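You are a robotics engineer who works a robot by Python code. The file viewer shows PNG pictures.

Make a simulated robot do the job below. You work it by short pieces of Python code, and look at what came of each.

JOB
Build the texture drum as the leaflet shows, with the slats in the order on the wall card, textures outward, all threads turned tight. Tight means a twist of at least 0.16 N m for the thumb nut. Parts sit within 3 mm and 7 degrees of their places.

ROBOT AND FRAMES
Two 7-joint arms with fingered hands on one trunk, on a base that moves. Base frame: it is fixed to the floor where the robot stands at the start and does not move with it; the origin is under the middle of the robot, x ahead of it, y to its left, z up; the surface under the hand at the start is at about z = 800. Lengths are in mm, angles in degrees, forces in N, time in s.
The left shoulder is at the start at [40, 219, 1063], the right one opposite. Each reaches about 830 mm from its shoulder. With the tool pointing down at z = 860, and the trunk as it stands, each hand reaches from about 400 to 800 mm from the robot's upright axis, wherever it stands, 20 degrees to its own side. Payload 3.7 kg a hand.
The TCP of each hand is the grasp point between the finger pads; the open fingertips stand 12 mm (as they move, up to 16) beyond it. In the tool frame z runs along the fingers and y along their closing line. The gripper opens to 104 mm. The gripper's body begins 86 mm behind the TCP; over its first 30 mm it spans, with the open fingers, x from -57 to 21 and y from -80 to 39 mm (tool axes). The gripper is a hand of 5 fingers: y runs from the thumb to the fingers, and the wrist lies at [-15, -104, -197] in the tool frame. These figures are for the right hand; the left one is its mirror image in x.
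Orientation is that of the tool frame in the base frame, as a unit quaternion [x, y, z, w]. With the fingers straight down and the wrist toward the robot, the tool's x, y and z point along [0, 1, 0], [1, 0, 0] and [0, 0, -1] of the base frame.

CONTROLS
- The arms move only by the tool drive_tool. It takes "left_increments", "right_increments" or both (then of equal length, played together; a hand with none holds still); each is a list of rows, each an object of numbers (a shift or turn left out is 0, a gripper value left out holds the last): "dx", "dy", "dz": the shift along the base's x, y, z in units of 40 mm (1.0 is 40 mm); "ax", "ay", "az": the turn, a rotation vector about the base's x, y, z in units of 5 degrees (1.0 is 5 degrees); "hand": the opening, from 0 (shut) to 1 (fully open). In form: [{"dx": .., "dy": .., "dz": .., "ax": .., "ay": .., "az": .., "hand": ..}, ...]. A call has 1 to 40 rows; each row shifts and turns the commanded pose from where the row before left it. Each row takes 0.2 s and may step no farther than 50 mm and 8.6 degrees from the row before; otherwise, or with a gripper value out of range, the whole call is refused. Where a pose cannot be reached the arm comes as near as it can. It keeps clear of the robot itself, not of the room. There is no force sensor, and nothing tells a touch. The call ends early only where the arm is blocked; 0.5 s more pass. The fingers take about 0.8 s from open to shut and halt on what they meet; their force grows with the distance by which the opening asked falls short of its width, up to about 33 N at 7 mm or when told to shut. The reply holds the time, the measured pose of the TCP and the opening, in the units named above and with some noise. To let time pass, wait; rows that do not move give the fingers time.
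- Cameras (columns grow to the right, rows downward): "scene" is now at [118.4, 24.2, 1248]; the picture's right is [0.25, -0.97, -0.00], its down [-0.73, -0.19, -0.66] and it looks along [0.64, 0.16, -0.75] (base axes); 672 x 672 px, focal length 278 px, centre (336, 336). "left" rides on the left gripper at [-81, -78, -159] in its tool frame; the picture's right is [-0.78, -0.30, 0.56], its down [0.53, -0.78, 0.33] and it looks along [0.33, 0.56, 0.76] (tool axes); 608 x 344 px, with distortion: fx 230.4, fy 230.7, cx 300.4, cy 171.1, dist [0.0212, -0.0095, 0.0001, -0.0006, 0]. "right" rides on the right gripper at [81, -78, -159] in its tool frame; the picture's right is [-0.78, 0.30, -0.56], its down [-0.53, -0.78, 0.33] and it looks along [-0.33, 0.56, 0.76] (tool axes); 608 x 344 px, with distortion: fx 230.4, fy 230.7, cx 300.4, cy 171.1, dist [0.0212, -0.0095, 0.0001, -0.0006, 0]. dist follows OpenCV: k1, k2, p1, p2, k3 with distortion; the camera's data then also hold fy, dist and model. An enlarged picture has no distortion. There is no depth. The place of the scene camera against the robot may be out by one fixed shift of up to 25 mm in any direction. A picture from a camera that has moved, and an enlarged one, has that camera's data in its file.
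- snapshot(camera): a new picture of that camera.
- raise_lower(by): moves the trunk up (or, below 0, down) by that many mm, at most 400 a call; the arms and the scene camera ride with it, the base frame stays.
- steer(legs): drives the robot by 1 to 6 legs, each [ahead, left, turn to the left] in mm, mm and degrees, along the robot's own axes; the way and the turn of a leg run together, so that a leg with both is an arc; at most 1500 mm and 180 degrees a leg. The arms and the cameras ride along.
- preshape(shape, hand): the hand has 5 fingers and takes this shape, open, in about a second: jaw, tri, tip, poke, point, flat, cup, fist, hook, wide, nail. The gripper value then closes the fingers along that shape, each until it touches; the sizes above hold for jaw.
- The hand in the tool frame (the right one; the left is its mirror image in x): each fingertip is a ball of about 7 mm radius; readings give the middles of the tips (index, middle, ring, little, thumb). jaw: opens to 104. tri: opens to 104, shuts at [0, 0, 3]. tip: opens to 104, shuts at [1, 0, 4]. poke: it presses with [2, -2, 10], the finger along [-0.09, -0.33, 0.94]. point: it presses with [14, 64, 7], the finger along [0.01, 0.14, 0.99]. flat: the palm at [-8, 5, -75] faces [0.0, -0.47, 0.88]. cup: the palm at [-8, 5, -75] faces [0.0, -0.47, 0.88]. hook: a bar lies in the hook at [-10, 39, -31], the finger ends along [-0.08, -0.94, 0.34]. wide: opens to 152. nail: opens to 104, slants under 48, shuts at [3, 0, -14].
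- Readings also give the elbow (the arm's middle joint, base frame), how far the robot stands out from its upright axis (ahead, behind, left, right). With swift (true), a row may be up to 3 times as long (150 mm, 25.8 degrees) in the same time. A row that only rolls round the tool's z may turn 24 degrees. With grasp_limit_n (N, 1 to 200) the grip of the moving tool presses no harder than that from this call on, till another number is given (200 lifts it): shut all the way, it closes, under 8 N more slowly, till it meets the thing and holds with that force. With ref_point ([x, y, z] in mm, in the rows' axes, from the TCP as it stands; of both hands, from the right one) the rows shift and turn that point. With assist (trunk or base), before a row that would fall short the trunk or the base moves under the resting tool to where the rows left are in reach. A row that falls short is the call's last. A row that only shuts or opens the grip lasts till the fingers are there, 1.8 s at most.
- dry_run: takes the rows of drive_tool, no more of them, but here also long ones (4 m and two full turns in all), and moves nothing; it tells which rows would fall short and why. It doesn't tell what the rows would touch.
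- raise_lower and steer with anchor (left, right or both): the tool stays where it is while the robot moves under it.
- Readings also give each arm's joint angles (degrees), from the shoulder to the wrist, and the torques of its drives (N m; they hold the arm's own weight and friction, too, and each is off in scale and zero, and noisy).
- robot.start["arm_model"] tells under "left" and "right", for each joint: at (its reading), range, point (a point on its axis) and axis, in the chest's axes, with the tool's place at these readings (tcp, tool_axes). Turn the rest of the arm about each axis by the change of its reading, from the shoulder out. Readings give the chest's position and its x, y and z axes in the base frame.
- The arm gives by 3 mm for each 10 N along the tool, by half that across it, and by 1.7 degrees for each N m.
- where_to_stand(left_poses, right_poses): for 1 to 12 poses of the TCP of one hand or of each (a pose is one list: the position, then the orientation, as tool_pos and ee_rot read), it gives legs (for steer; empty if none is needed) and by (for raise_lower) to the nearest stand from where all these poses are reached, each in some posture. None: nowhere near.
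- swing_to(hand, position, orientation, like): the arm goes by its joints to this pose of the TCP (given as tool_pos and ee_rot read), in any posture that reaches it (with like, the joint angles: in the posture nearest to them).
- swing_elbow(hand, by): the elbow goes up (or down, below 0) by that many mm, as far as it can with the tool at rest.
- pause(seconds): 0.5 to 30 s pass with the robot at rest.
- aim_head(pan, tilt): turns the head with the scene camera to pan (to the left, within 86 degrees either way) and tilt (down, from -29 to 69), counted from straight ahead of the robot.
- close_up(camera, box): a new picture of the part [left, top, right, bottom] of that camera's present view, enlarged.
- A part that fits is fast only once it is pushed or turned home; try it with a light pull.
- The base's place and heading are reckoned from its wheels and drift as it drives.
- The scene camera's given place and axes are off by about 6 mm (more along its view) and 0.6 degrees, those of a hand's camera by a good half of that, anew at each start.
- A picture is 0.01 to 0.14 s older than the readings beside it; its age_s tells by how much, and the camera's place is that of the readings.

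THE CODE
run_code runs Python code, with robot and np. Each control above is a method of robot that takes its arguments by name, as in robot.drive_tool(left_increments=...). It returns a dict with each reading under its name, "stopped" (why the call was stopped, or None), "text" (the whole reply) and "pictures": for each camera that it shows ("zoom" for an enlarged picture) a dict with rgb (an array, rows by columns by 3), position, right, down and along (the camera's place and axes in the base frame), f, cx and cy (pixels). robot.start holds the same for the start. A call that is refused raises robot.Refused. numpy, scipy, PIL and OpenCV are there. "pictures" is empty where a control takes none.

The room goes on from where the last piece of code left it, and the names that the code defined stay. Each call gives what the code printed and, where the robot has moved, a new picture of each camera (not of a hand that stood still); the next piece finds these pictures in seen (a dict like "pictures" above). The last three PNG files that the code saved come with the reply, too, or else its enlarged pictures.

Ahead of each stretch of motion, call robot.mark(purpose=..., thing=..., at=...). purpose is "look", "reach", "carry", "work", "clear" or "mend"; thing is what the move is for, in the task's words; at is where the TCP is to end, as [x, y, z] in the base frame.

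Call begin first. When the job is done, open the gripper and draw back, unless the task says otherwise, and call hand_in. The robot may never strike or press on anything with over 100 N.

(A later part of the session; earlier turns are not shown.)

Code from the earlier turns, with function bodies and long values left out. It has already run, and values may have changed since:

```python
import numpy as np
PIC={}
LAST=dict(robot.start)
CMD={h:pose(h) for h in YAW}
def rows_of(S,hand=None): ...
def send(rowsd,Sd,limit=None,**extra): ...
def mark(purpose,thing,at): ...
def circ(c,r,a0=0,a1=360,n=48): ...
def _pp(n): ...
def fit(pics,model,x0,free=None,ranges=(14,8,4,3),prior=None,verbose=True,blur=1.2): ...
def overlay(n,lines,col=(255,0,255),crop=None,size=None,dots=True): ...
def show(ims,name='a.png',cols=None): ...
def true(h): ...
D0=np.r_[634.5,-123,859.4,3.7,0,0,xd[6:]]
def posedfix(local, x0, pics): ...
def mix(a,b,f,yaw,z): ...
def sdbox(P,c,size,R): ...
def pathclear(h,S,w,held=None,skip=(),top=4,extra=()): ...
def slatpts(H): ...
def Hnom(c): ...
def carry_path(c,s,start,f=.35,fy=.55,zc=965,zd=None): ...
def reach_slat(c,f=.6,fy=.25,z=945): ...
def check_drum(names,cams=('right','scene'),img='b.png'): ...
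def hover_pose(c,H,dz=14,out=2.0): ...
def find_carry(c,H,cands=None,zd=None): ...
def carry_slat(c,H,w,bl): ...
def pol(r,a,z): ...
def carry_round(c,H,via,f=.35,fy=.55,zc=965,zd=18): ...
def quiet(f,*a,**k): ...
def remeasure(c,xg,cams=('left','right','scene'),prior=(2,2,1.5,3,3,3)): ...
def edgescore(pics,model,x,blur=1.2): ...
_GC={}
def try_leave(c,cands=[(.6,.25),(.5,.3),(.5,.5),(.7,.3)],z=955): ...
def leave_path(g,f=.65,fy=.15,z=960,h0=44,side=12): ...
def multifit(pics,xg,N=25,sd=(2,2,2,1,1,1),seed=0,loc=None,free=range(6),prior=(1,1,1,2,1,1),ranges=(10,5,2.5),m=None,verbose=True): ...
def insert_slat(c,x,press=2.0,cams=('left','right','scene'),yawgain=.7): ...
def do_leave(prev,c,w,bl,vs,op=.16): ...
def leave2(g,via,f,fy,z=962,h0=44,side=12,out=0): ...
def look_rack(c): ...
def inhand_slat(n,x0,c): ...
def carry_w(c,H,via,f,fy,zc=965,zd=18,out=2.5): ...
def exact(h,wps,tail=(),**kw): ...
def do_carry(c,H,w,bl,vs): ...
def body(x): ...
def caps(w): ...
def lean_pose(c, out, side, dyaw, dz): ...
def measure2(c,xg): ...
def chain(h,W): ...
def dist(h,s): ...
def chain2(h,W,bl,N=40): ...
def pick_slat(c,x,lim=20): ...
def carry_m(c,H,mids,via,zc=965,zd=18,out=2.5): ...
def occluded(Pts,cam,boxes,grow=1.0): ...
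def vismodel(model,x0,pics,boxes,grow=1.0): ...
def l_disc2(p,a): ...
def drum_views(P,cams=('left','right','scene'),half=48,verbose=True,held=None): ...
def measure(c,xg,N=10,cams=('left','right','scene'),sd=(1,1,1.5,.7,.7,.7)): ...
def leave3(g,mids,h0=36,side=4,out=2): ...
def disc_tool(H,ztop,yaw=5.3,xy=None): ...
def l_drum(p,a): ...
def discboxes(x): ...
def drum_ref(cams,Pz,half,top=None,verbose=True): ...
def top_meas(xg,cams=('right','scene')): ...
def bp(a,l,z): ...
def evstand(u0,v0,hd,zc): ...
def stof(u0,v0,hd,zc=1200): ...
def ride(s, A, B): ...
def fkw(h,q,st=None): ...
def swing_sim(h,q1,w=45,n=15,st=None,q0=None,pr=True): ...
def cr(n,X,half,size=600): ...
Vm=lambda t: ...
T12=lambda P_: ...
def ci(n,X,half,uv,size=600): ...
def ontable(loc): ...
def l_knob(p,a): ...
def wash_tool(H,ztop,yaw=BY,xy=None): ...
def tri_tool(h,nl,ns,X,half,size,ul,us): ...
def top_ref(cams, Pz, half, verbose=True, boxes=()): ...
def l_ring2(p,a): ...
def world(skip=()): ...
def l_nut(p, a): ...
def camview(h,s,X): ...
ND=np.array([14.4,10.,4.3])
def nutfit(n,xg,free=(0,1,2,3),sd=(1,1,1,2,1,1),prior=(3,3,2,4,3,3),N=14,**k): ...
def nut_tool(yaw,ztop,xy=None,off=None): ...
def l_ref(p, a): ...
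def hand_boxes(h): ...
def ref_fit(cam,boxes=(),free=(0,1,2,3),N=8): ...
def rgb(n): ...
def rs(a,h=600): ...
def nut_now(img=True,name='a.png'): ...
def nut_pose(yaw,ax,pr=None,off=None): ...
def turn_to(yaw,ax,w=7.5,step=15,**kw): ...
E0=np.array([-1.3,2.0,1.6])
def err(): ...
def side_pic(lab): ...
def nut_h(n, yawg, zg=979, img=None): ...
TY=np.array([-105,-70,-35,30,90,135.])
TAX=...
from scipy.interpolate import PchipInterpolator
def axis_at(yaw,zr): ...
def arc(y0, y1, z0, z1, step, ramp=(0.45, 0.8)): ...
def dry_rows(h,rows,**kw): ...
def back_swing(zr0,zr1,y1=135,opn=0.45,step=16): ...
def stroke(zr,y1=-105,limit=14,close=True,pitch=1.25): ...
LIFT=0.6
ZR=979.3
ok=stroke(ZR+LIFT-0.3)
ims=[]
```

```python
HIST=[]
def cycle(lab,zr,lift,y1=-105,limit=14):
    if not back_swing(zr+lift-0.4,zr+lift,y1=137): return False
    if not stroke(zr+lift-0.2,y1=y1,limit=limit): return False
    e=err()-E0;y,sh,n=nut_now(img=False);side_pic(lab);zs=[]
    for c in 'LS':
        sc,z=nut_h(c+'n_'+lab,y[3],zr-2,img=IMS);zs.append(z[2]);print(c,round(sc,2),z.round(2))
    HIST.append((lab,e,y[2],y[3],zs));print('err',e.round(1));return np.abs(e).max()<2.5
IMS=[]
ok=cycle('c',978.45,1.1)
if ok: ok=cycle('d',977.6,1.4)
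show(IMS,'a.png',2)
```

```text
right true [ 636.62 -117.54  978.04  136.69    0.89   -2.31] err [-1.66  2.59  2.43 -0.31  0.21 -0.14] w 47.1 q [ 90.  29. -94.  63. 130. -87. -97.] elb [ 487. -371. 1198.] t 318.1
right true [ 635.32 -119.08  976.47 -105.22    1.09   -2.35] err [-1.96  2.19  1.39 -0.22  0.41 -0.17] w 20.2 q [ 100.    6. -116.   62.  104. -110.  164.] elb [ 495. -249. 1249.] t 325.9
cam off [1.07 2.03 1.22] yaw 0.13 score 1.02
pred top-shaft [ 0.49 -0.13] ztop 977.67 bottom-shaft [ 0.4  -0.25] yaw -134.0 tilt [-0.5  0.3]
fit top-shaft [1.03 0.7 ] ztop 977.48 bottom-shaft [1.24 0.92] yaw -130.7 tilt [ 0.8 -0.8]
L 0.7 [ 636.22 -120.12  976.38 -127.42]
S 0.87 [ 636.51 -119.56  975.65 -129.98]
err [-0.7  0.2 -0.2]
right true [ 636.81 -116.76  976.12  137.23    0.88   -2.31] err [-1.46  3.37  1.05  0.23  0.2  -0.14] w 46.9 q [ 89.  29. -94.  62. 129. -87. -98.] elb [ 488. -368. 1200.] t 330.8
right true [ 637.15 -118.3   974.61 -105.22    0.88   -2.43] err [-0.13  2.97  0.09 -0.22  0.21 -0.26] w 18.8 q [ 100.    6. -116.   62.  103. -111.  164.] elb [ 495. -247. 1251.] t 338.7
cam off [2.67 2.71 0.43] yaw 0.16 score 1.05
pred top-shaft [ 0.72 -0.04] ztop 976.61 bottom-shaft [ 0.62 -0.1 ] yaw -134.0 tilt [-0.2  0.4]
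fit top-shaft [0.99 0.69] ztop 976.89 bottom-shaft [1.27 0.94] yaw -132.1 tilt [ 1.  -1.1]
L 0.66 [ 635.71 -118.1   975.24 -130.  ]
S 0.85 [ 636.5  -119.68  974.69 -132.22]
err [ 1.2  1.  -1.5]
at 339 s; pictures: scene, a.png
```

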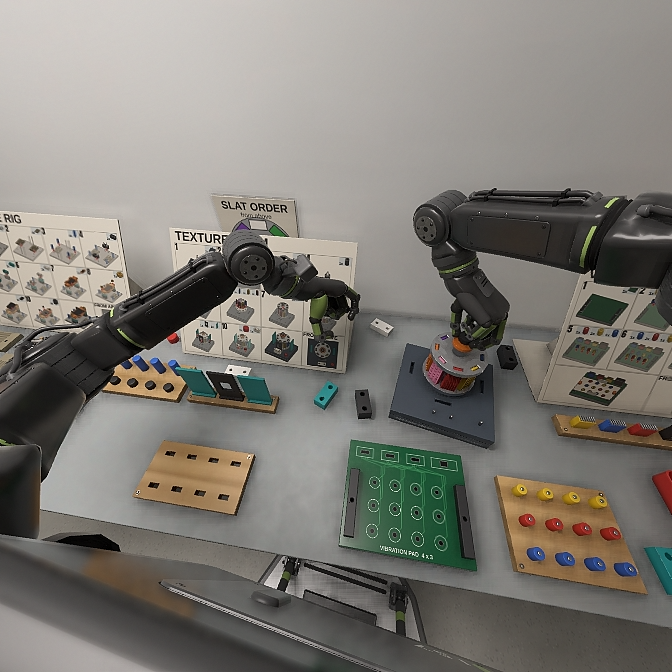

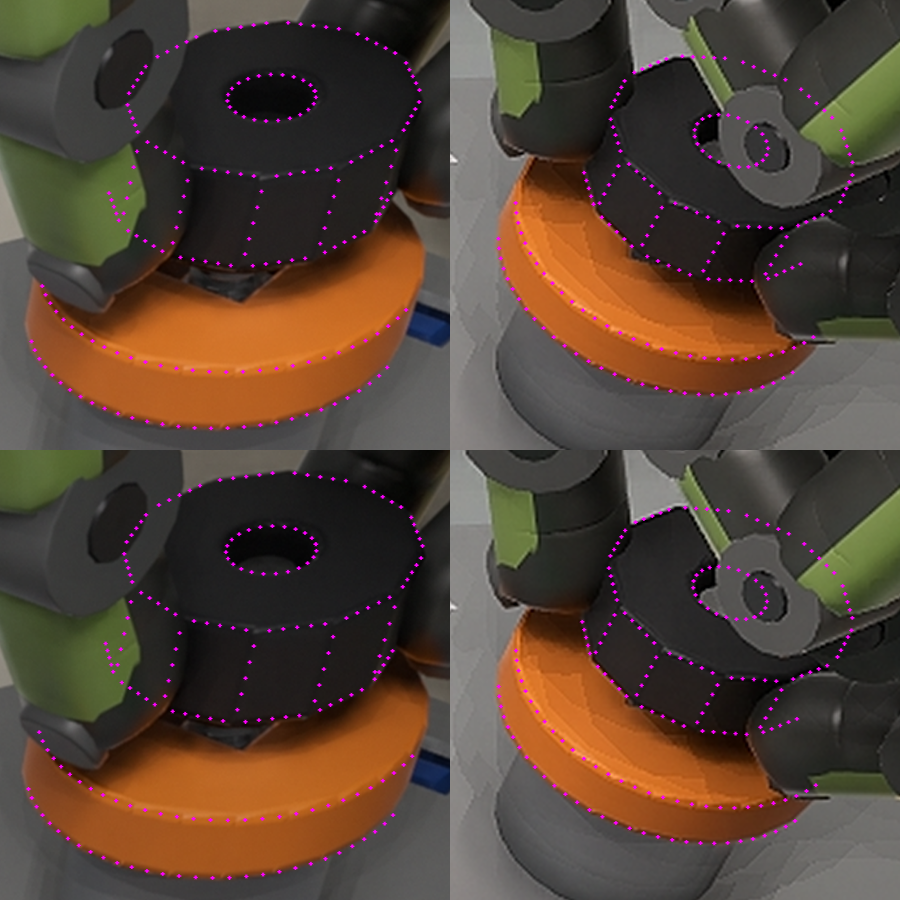

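```python
def boost(a,g=0.55): return (255*(a/255.)**g).astype(np.uint8)
show([boost(cr('Ln_'+l,[636,-119.5,964],16,600)) for l in ('a-105','b-105','d')],'a.png')
print([k for k in PIC if 'nut' in k.lower() or 'Nut' in k][:40])
```

```text
['Snut1', 'r298nut', 'l299nut', 'r300nut', 'r308nut', 's312nut', 'r314nut', 'r322nut', 'r324nut', 'r326nut', 'r328nut', 'r330nut', 'r332nut', 'r334nut', 'r336nut', 'r338nut', 'r340nut', 'r342nut', 'r344nut']
at 339 s; pictures: a.png
```

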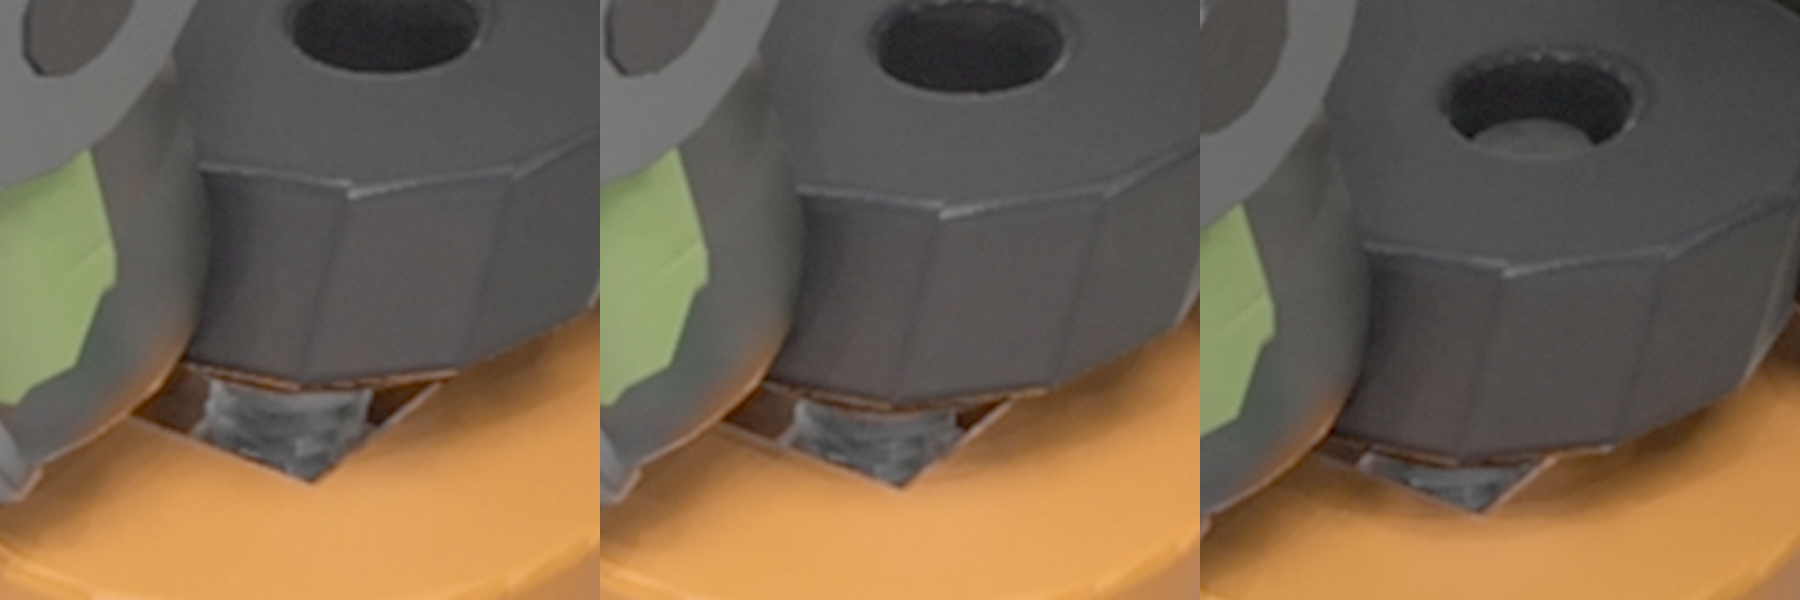

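```python
def check(lab):
    e=(true('right')-CMD['right']);y,sh,n=nut_now(img=False)
    lag=(y[3]-(CMD['right'][3]-29)+15)%30-15
    print(lab,'LAG',round(lag,1),'err',(e[:3]-E0).round(1),'eyaw',round(e[3],2),'w',LAST['right_width'],'ztop',round(y[2],2));return lag,y,n
def cycle3(lab,zr,lift,stops=(62,-13,-105),limit=14):
    if not back_swing(zr+lift-0.4,zr+lift,y1=137): return False
    z=zr+lift-0.2
    for i,y1 in enumerate(stops):
        y0=CMD['right'][3]
        if not stroke(z,y1=y1,limit=limit,close=(i==0)): return False
        z-=1.25*(y0-y1)/360
        lag,y,n=check(lab+str(y1))
        if abs(lag-1.5)>4.5: print('nut lags');return False
    side_pic(lab)
    for c in 'LS':
        sc,z=nut_h(c+'n_'+lab,y[3],zr-2.5,img=IMS);print(c,round(sc,2),z.round(2))
    return True
IMS=[]
ok=cycle3('e',976.8,2.1)
print(ok)
if IMS: show(IMS,'a.png',2)
else: nut_now()
```

```text
right true [ 637.25 -116.93  976.02  137.1     0.95   -2.31] err [-1.03  3.2   1.05  0.1   0.27 -0.13] w 47.1 q [ 90.  29. -95.  62. 130. -87. -98.] elb [ 487. -371. 1194.] t 343.7
right true [ 638.74 -118.29  976.04   61.79    0.83   -2.37] err [ 0.31  2.17  1.51 -0.21  0.15 -0.19] w 17.8 q [ 106.   45. -117.  102.   94.  -35.    2.] elb [ 443. -456. 1259.] t 347.4
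cam off [ 1.24 -0.52  1.2 ] yaw 0.1 score 1.14
pred top-shaft [1.78 0.69] ztop 977.26 bottom-shaft [1.87 0.73] yaw 33.0 tilt [ 0.1 -0.3]
fit top-shaft [-0.6   0.11] ztop 976.52 bottom-shaft [-0.68 -0.  ] yaw 42.9 tilt [-0.4  0.3]
e62 LAG 9.9 err [ 1.6  0.2 -0.1] eyaw -0.21 w 17.8 ztop 976.52
nut lags
False
cam off [ 1.31 -0.54  1.08] yaw 0.07 score 1.14
pred top-shaft [1.72 0.71] ztop 977.38 bottom-shaft [1.8  0.74] yaw 33.0 tilt [ 0.1 -0.3]
fit top-shaft [-0.51  0.16] ztop 976.42 bottom-shaft [-0.52  0.1 ] yaw 42.0 tilt [-0.2  0. ]
at 347 s; pictures: scene, right, a.png
```

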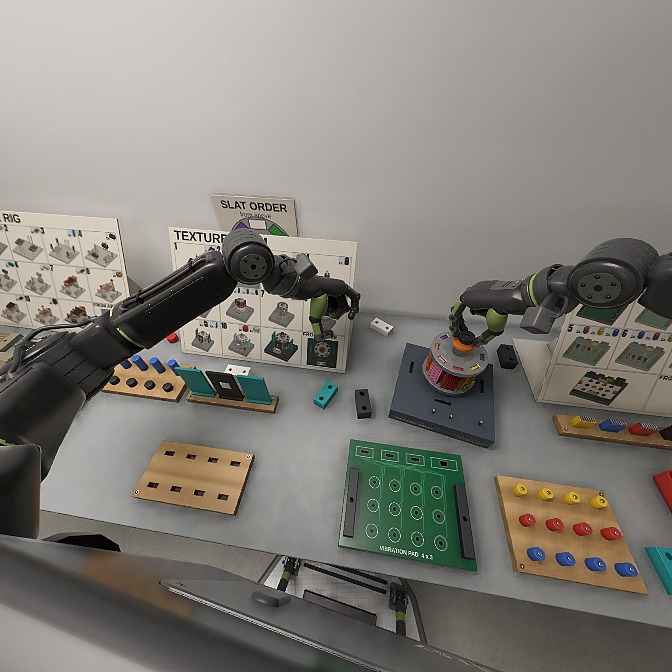

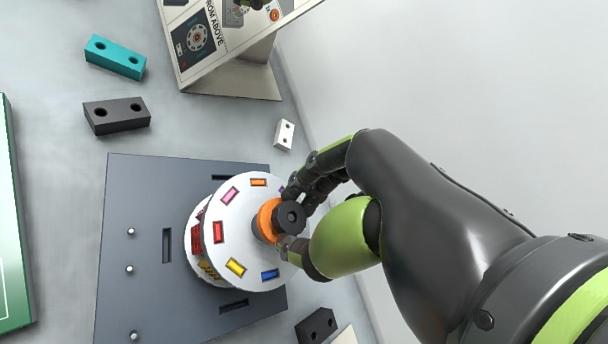

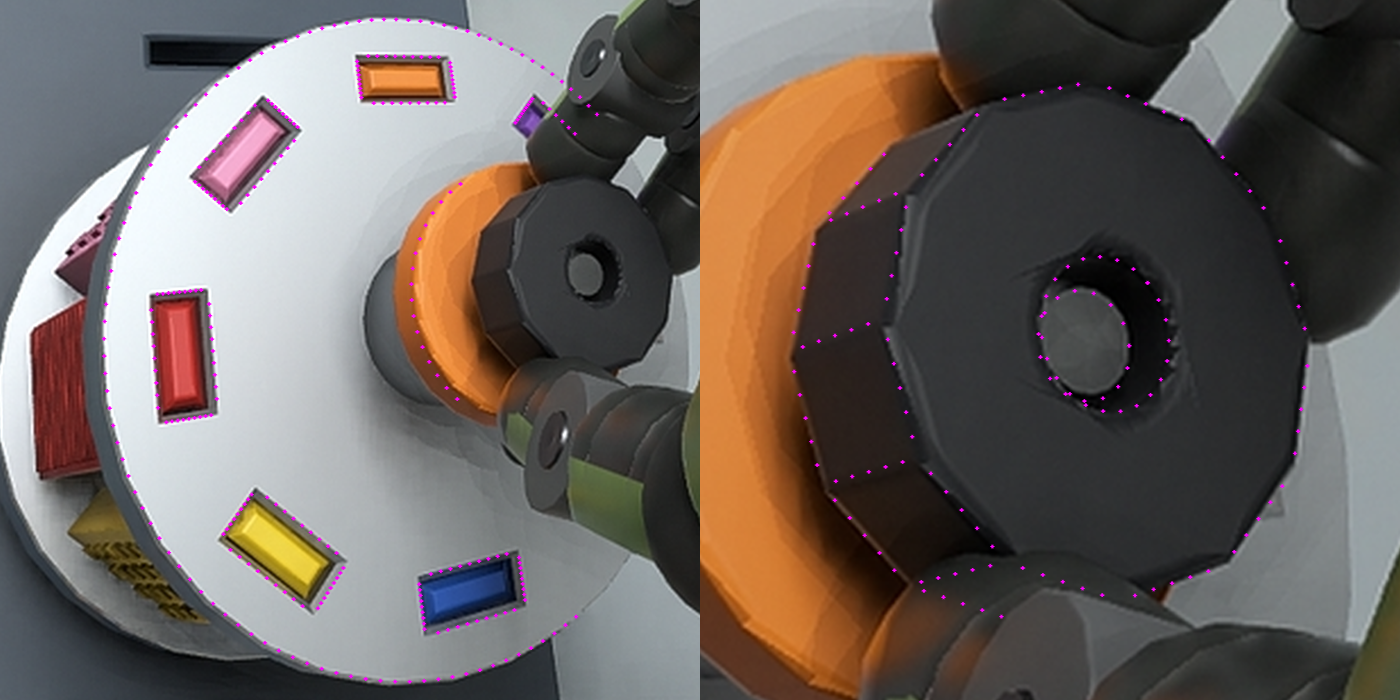

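```python
print(LAST['right_fingertips'], LAST['right_joint torques'])
ims=side_pic('e62');IMS=[]
for c in 'LS':
    sc,z=nut_h(c+'n_e62',42,975,img=IMS);print(c,round(sc,2),z.round(2))
show([boost(cr('Ln_e62',[636,-119.5,966],26,800),.7),boost(cr('Sn_e62',[636,-119.5,966],26,800),.7)],'a.png')
```

```text
[[9.6, 16.2, 3.9], [-9.6, 13.9, 2.5], [-25.9, -5.5, -65.6], [-37.4, -5.0, -70.9], [-0.6, -20.2, 2.3]] [12.91, -2.17, 6.26, 1.12, 0.68, 1.0, 0.24]
L 0.76 [ 634.72 -118.58  974.88   45.21]
S 1.04 [ 636.38 -119.69  974.58   42.97]
at 347 s; pictures: a.png
```

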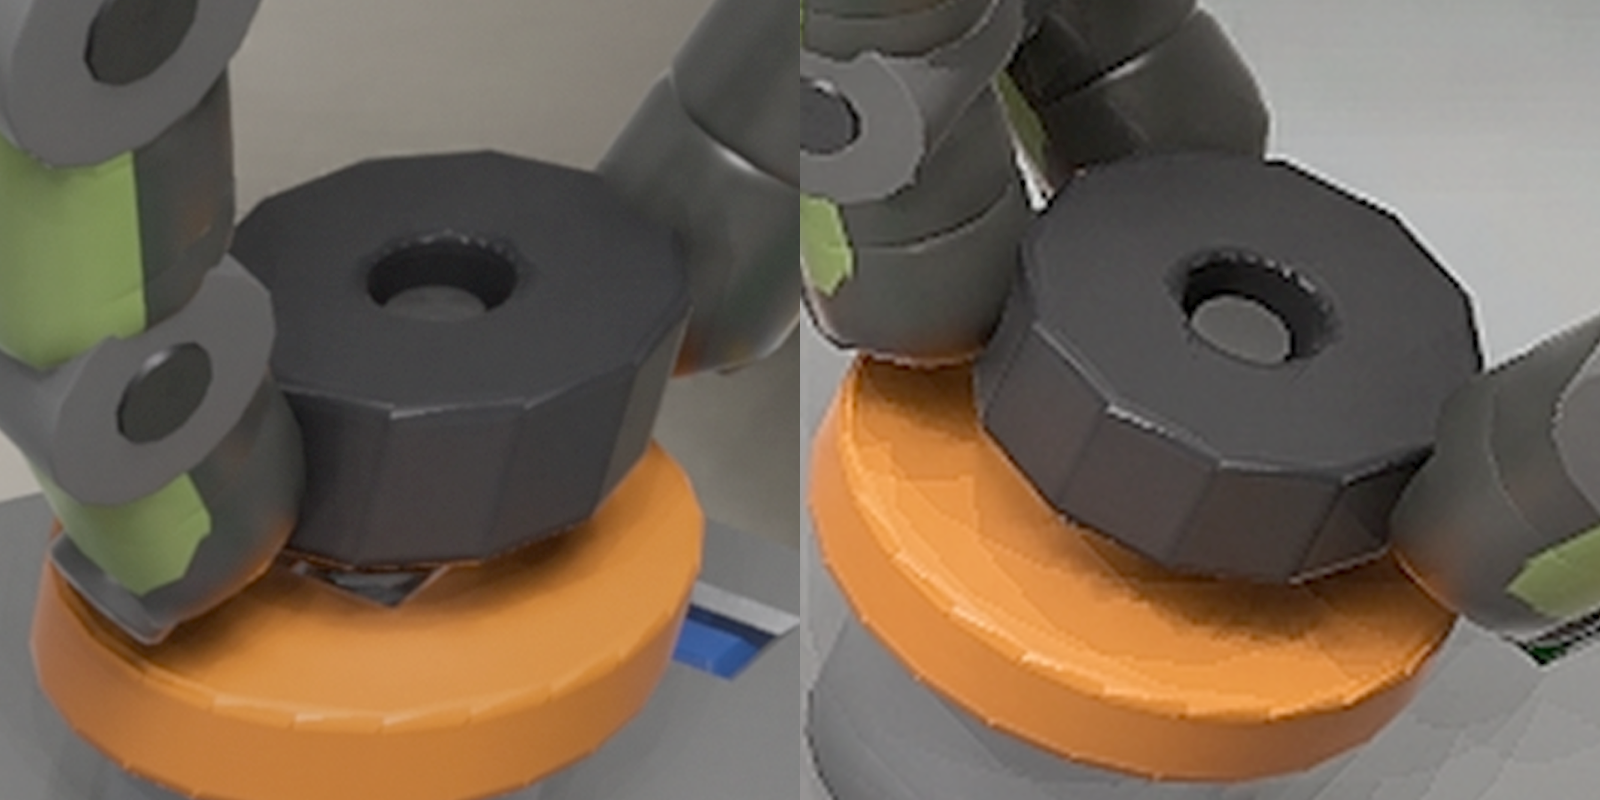

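```python
TY=np.array([-105,-70,-35,30,62,90,135.]);TAX=np.array([[637.8,-119.9,-0.8],[636.3,-120.8,-1.1],[635.2,-121.4,-1.2],[635.2,-122.0,-1.3],[635.9,-122.1,-1.2],[637.2,-121.9,-1.1],[639.1,-121.5,-1.3]])
zc=976.8+2.1-0.2-0.26
ok=stroke(zc,y1=37,close=False)
lag,y,n=check('e37');print(LAST['right_fingertips'], LAST['right_joint torques'])
ims=side_pic('e37');IMS=[]
for c in 'LS':
    sc,z=nut_h(c+'n_e37',y[3],975,img=IMS);print(c,round(sc,2),z.round(2))
show([boost(cr('Ln_e37',[636,-119.5,966],26,800),.7),boost(cr('Sn_e37',[636,-119.5,966],26,800),.7)],'a.png')
```

```text
right true [ 639.05 -120.05  974.97   36.87    0.81   -2.27] err [ 2.31  1.41  0.34 -0.13  0.13 -0.1 ] w 18.1 q [ 109.   43. -120.  110.   64.  -43.   53.] elb [ 447. -447. 1273.] t 348.8
cam off [ 1.52 -0.18  0.29] yaw 0.04 score 1.08
pred top-shaft [ 1.43 -0.84] ztop 977.1 bottom-shaft [ 1.51 -0.83] yaw 8.1 tilt [ 0.1 -0.3]
fit top-shaft [-0.09  0.49] ztop 975.81 bottom-shaft [-0.27  0.35] yaw 14.7 tilt [-0.5  0.7]
e37 LAG 6.7 err [ 3.6 -0.6 -1.3] eyaw -0.13 w 18.1 ztop 975.81
[[9.2, 17.8, 4.5], [-9.6, 13.9, 2.5], [-25.9, -5.5, -65.6], [-37.4, -5.0, -70.9], [0.8, -19.4, 3.8]] [12.63, -3.31, 5.94, 2.02, 0.51, 1.13, 0.31]
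L 0.75 [ 634.74 -118.52  974.87   17.1 ]
S 1.0 [ 636.43 -119.51  974.55   15.56]
at 349 s; pictures: scene, right, a.png
```

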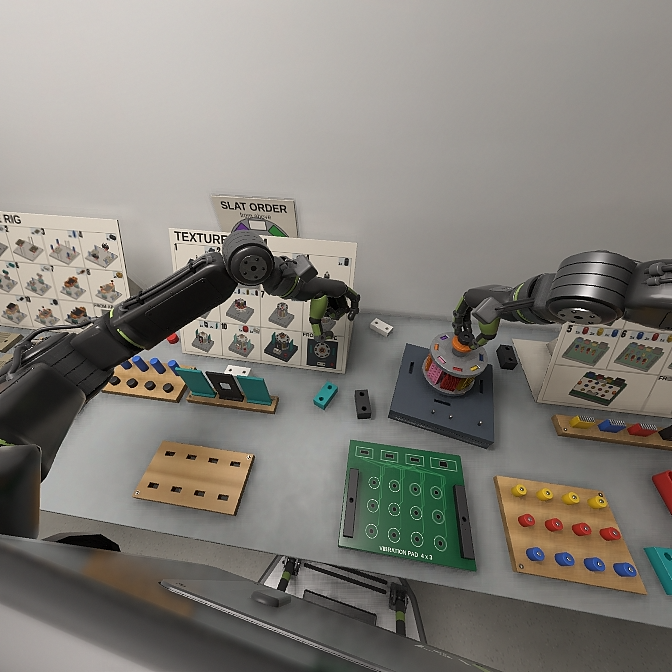

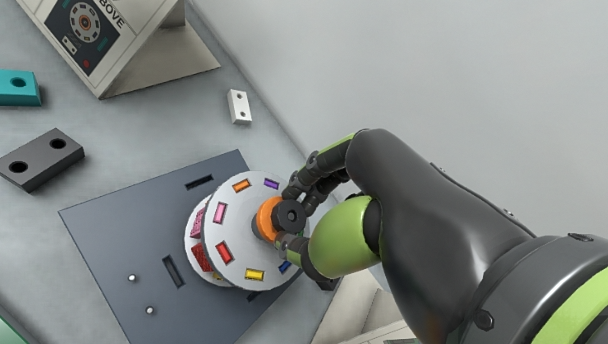

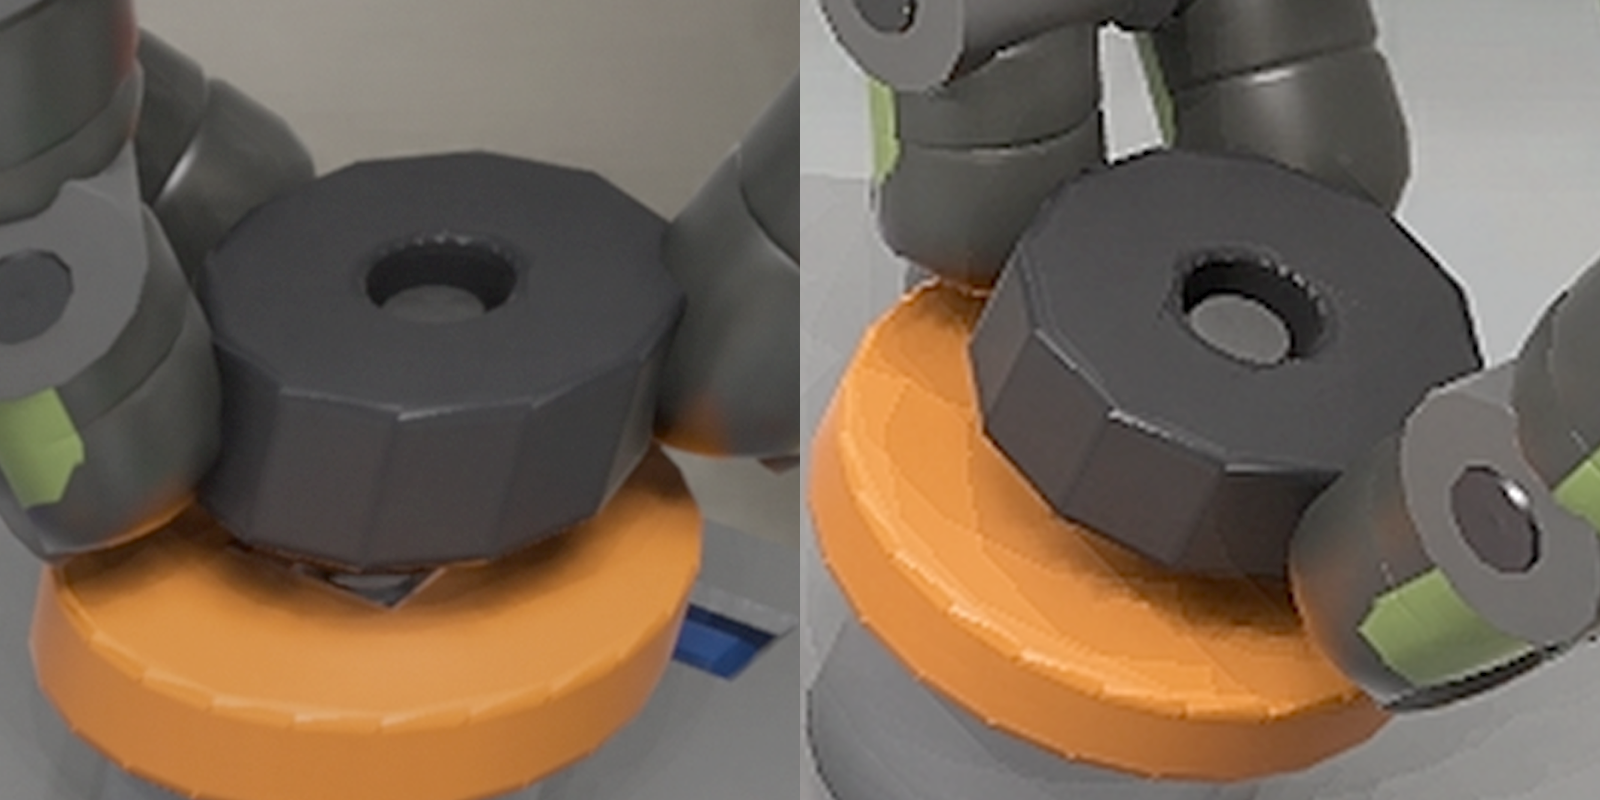

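```python
IMS=[];zc-=0.09
for y1 in (-38,-105):
    y0=CMD['right'][3];ok=stroke(zc,y1=y1,close=False);zc-=1.25*(y0-y1)/360
    lag,y,n=check('e%d'%y1);print(LAST['right_fingertips'])
    side_pic('e%d'%y1)
    for c in 'LS':
        sc,z=nut_h(c+'n_e%d'%y1,y[3],974.5);print(c,round(sc,2),z.round(2))
    IMS+=[boost(cr('Ln_e%d'%y1,[636,-119.5,966],26,600),.7),boost(cr('Sn_e%d'%y1,[636,-119.5,966],26,600),.7)]
    if not ok or not(-3<lag<10): break
show(IMS,'a.png',2)
```

```text
right true [ 635.98 -119.6   975.62  -37.81    0.65   -2.07] err [-0.17  3.05  1.16  0.19 -0.03  0.11] w 18.2 q [ 105.   22. -114.  100.   70.  -93.  125.] elb [ 487. -336. 1269.] t 351.3
cam off [0.8  2.87 0.94] yaw 0.12 score 1.13
pred top-shaft [-0.36 -1.6 ] ztop 977.12 bottom-shaft [-0.33 -1.59] yaw -66.6 tilt [ 0.  -0.1]
fit top-shaft [0.31 0.75] ztop 976.15 bottom-shaft [0.1  1.12] yaw -59.1 tilt [1.4 0.8]
e-38 LAG 7.9 err [ 1.1  1.  -0.4] eyaw 0.19 w 18.2 ztop 976.15
[[9.2, 17.8, 4.5], [-9.1, 14.1, 3.0], [-25.9, -5.5, -65.6], [-37.4, -5.0, -70.9], [0.8, -19.4, 3.8]]
L 0.63 [ 635.81 -119.98  974.82  -59.07]
S 0.84 [ 636.42 -119.8   974.26  -56.67]
right true [ 635.22 -118.72  975.38 -105.22    0.76   -1.94] err [-1.76  2.55  0.76 -0.22  0.08  0.24] w 17.8 q [ 100.    7. -115.   63.  102. -111.  164.] elb [ 497. -249. 1247.] t 353.9
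cam off [2.68 1.66 1.52] yaw 0.09 score 1.04
pred top-shaft [-1.24  0.59] ztop 976.3 bottom-shaft [-1.2   0.53] yaw -134.0 tilt [-0.2 -0.2]
fit top-shaft [0.9  0.64] ztop 975.73 bottom-shaft [1.02 0.94] yaw -125.4 tilt [ 1.1 -0.5]
e-105 LAG 8.6 err [-0.5  0.5 -0.8] eyaw -0.22 w 17.8 ztop 975.73
[[10.5, 16.9, 4.8], [-9.9, 14.4, 2.9], [-25.9, -5.5, -65.6], [-37.4, -5.0, -70.9], [0.8, -19.4, 3.8]]
L 0.69 [ 635.97 -119.47  974.48 -121.27]
S 0.84 [ 636.42 -119.66  974.12 -124.15]
at 354 s; pictures: scene, right, a.png
```

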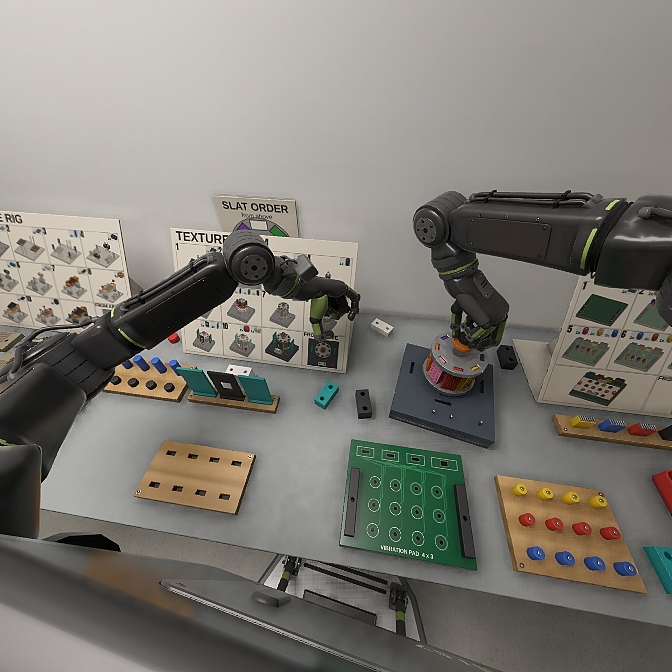

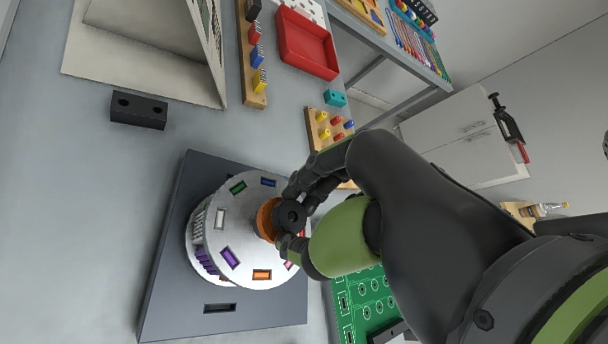

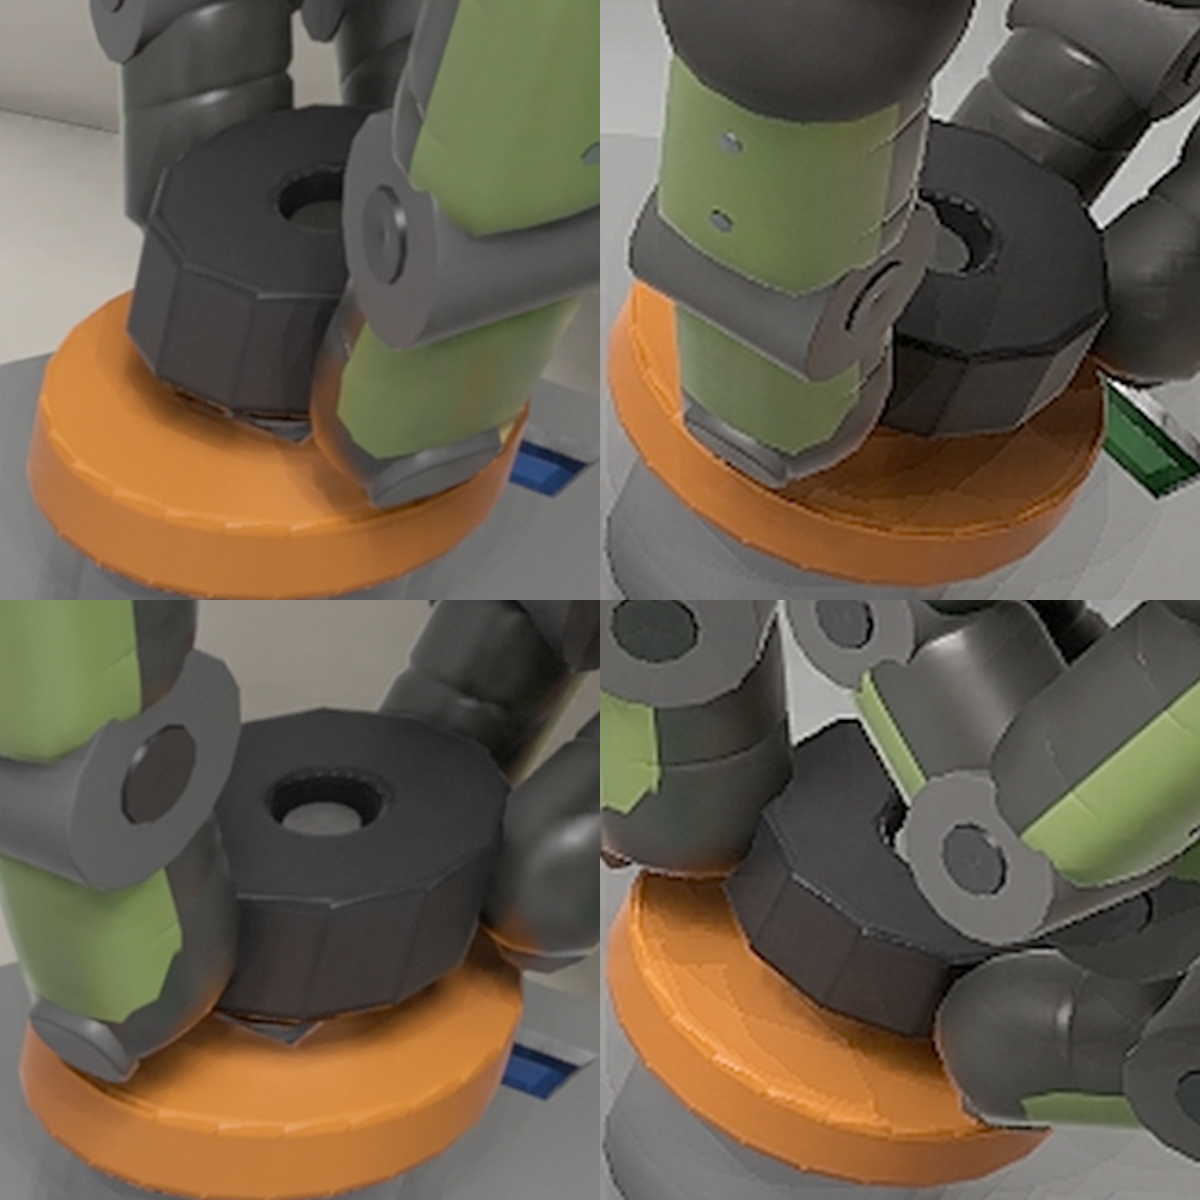

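```python
def cycle4(lab,zc,y0=140,stops=(65,-10,-105),limit=14):
    if not back_swing(zc-0.4,zc,y1=y0): return False
    z=zc-0.2;prev=2.
    for i,y1 in enumerate(stops):
        y0=CMD['right'][3]
        if not stroke(z,y1=y1,limit=limit,close=(i==0)): return False
        z-=1.25*(y0-y1)/360
        lag,y,n=check(lab+str(y1));print(LAST['right_fingertips'])
        side_pic(lab+str(y1));zs=[]
        for c in 'LS':
            sc,zz=nut_h(c+'n_'+lab+str(y1),y[3],y[2]-1.5);zs.append((round(zz[2],2),round(zz[3],1)))
        print('   heights',zs)
        IMS.extend([boost(cr(c+'n_'+lab+str(y1),[636,-119.5,966],26,500),.7) for c in 'LS'])
        if not(-5<lag-prev<(8.5 if i==0 else 4)): print('nut lags');return False
        prev=lag
    return True
IMS=[]
ok=cycle4('f',978.6);print(ok)
show(IMS,'a.png',2)
```

```text
right true [ 638.23 -117.06  976.94  140.08    0.76   -2.24] err [ 0.02  3.12  2.07  0.08  0.08 -0.06] w 47.3 q [  90.   28.  -96.   60.  130.  -89. -100.] elb [ 492. -364. 1199.] t 359.0
right true [ 638.16 -120.03  976.07   64.96    1.21   -2.04] err [ 1.11  0.86  1.55 -0.04  0.53  0.14] w 20.5 q [ 104.   46. -114.  101.   98.  -36.   -5.] elb [ 442. -462. 1250.] t 362.7
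cam off [ 1.7  -1.82  1.1 ] yaw 0.17 score 1.14
pred top-shaft [0.8  0.17] ztop 977.4 bottom-shaft [0.85 0.34] yaw 36.2 tilt [ 0.6 -0.2]
fit top-shaft [-1.08 -0.09] ztop 976.52 bottom-shaft [-1.57 -0.27] yaw 24.1 tilt [-0.7  1.9]
f65 LAG -11.9 err [ 2.4 -1.1 -0. ] eyaw -0.04 w 20.5 ztop 976.52
[[9.6, 17.2, 3.7], [-9.1, 14.3, 3.0], [-24.7, -4.4, -65.3], [-37.1, -5.7, -71.0], [-1.3, -18.6, 3.2]]
   heights [(np.float64(974.37), np.float64(20.0)), (np.float64(973.78), np.float64(18.5))]
nut lags
False
at 363 s; pictures: scene, right, a.png
```

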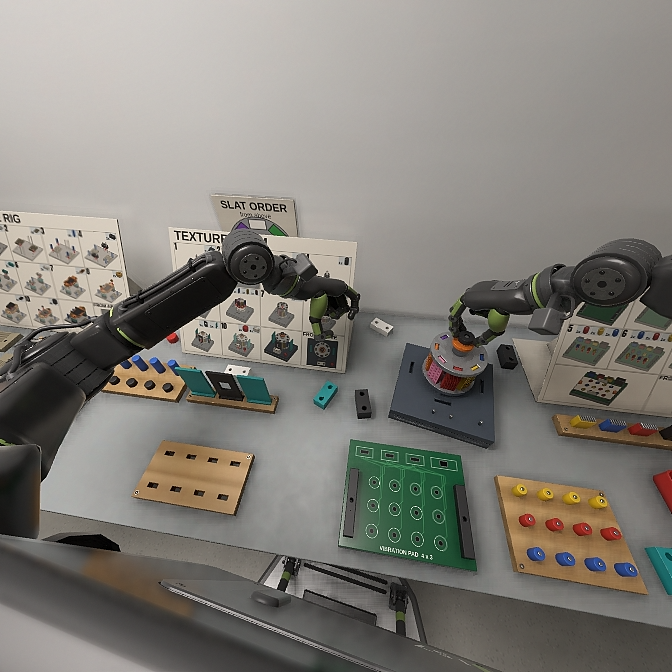

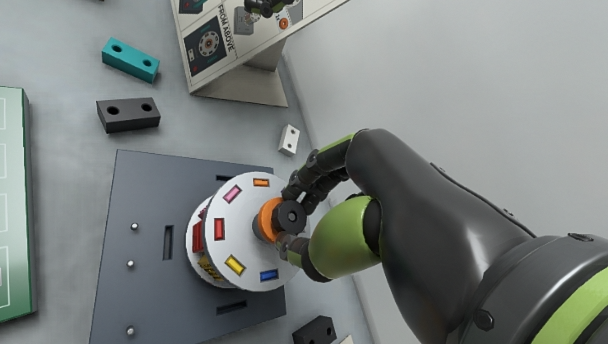

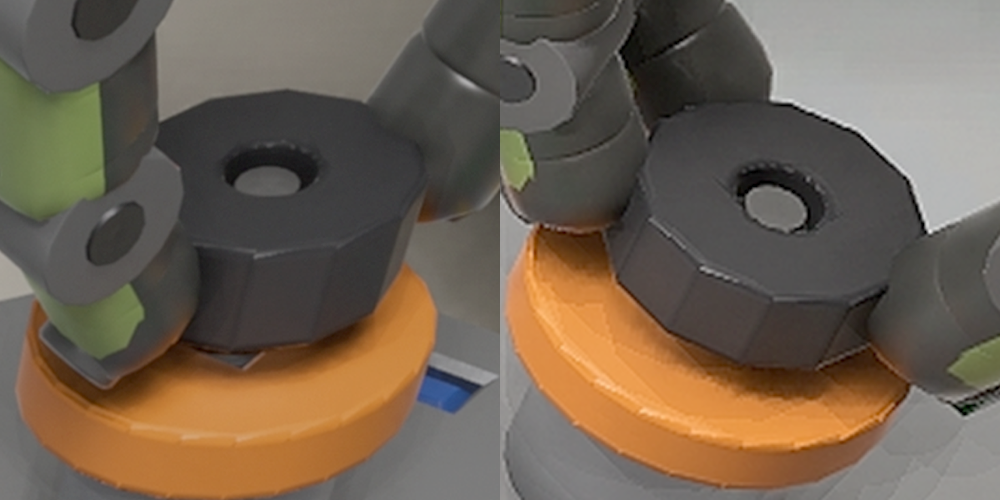

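```python
print(CMD['right'], LAST['t'])
def hs(lab,yg,zg=974):
    side_pic(lab);zs=[]
    for c in 'LS':
        b=max((nut_h(c+'n_'+lab,yg+o,zg) for o in(-7,7)),key=lambda a:a[0]);zs.append((round(float(b[1][2]),2),round(float(b[1][3]%30),1),round(float(b[0]),2)))
    print(lab,'height,yaw',zs);IMS.extend([boost(cr(c+'n_'+lab,[636,-119.5,966],26,600),.7) for c in 'LS']);return zs
IMS=[]
hs('f65b',20)
zc=978.6-0.2-0.26
ok=stroke(zc,y1=20,close=False);zc-=0.15
lag,y,n=check('f20');print(LAST['right_fingertips'])
hs('f20',5)
show(IMS,'a.png',2)
```

```text
[ 637.05 -120.89  974.52   65.      0.68   -2.17] 362.7
f65b height,yaw [(974.13, 29.7, 0.71), (973.79, 18.8, 1.03)]
right true [ 637.39 -121.66  975.53   20.07    1.     -1.74] err [0.6  0.17 1.27 0.07 0.32 0.43] w 20.5 q [ 107.   40. -118.  113.   56.  -56.   76.] elb [ 453. -434. 1271.] t 364.5
cam off [ 1.02 -1.31  0.84] yaw 0.0 score 1.09
pred top-shaft [ 0.18 -0.89] ztop 977.11 bottom-shaft [ 0.25 -0.75] yaw -8.7 tilt [ 0.5 -0.3]
fit top-shaft [-0.23  0.49] ztop 975.15 bottom-shaft [-0.35  0.44] yaw 0.5 tilt [-0.2  0.5]
f20 LAG 9.5 err [ 1.9 -1.8 -0.3] eyaw 0.07 w 20.5 ztop 975.15
[[7.7, 18.0, 4.0], [-9.1, 14.3, 3.0], [-24.7, -4.4, -65.3], [-37.1, -5.7, -71.0], [0.8, -18.6, 2.8]]
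f20 height,yaw [(974.09, 1.2, 0.78), (973.69, 1.6, 0.97)]
at 364 s; pictures: scene, right, a.png
```

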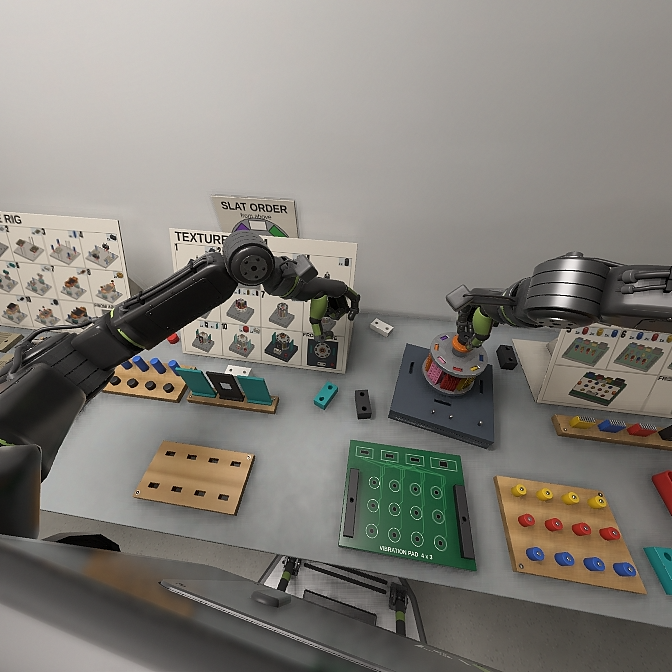

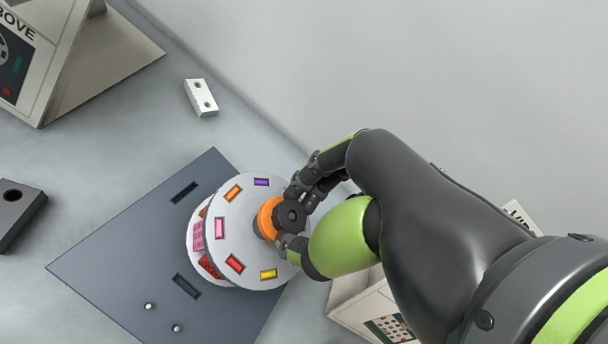

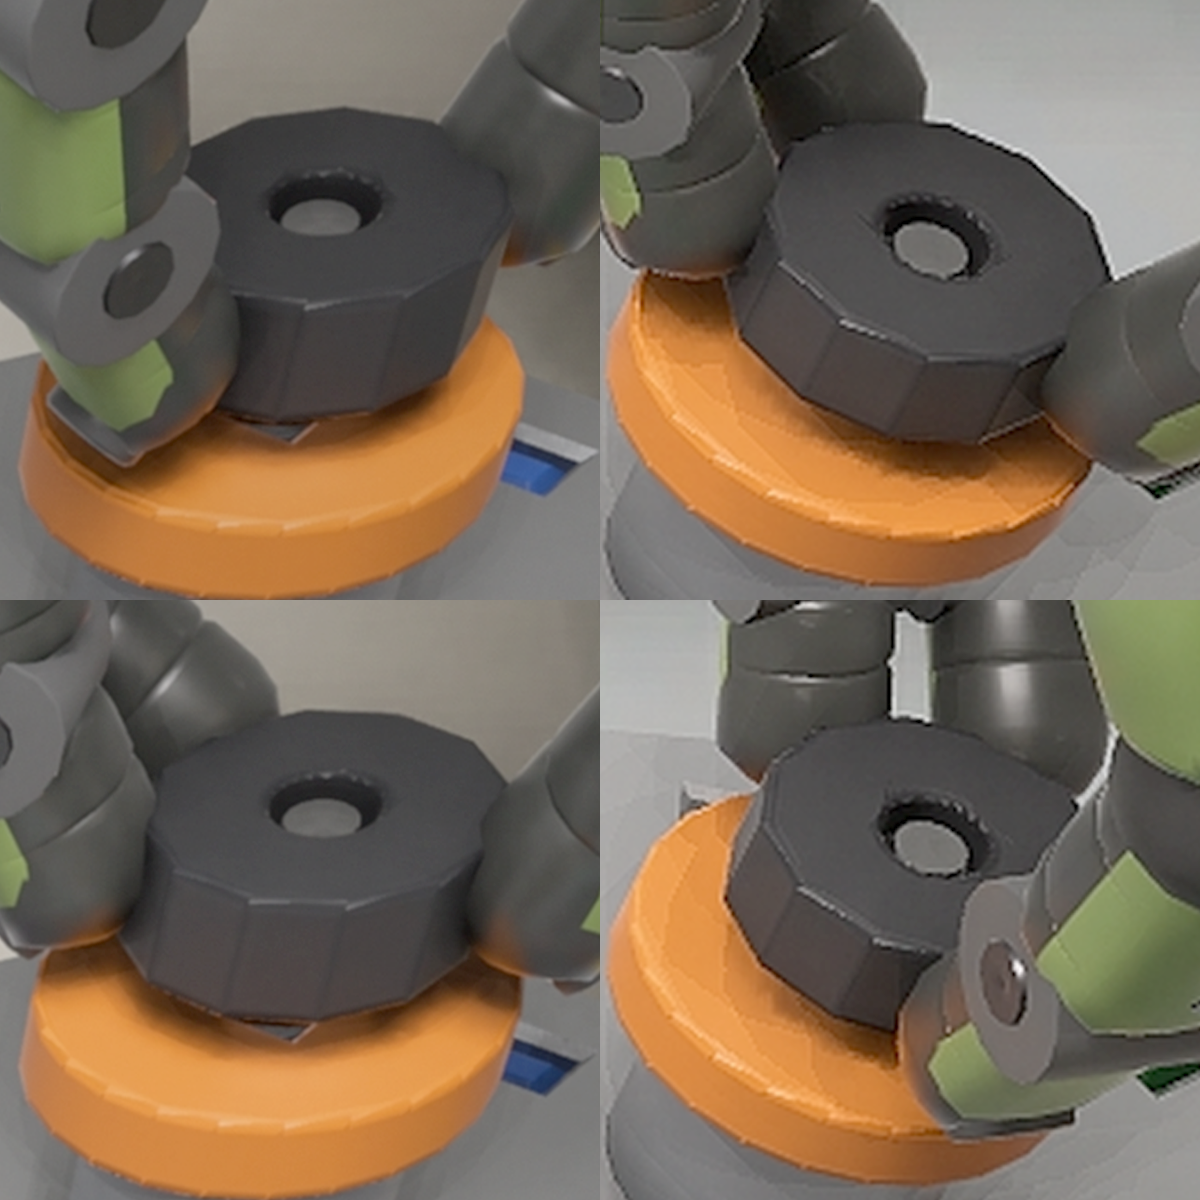

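```python
def part(lab,y1,limit=14,close=False):
    global zc
    y0=CMD['right'][3];ok=stroke(zc,y1=y1,close=close,limit=limit);zc-=1.25*(y0-y1)/360
    lag,y,n=check(lab);print(LAST['right_fingertips'])
    zs=hs(lab,CMD['right'][3]-29+8,973.8);lag2=(zs[1][1]-(CMD['right'][3]-29)+8)%30-8;print('scene lag',round(lag2,1));return ok,lag2
IMS=[]
ok,lg=part('f-55',-55)
if ok and abs(lg-10)<4: ok,lg=part('f-105',-105)
show(IMS,'a.png',2)
```

```text
right true [ 633.83 -119.37  976.13  -54.73    0.45   -2.18] err [-2.38  3.23  1.99  0.27 -0.23 -0.01] w 20.8 q [ 102.   18. -111.   92.   76. -101.  135.] elb [ 494. -313. 1260.] t 366.9
cam off [-0.51  2.08  1.73] yaw -0.2 score 1.12
pred top-shaft [-0.78 -0.36] ztop 976.84 bottom-shaft [-0.81 -0.34] yaw -83.5 tilt [0.1 0.1]
fit top-shaft [0.27 0.53] ztop 974.73 bottom-shaft [0.53 0.57] yaw -82.8 tilt [ 0.2 -1. ]
f-55 LAG 1.2 err [-1.1  1.2  0.4] eyaw 0.27 w 20.8 ztop 974.73
[[9.3, 18.0, 4.1], [-9.1, 14.3, 3.0], [-24.7, -4.4, -65.3], [-37.1, -5.7, -71.0], [0.8, -18.6, 2.8]]
f-55 height,yaw [(973.63, 19.0, 0.6), (973.51, 21.5, 0.92)]
scene lag 15.5
at 367 s; pictures: scene, right, a.png
```

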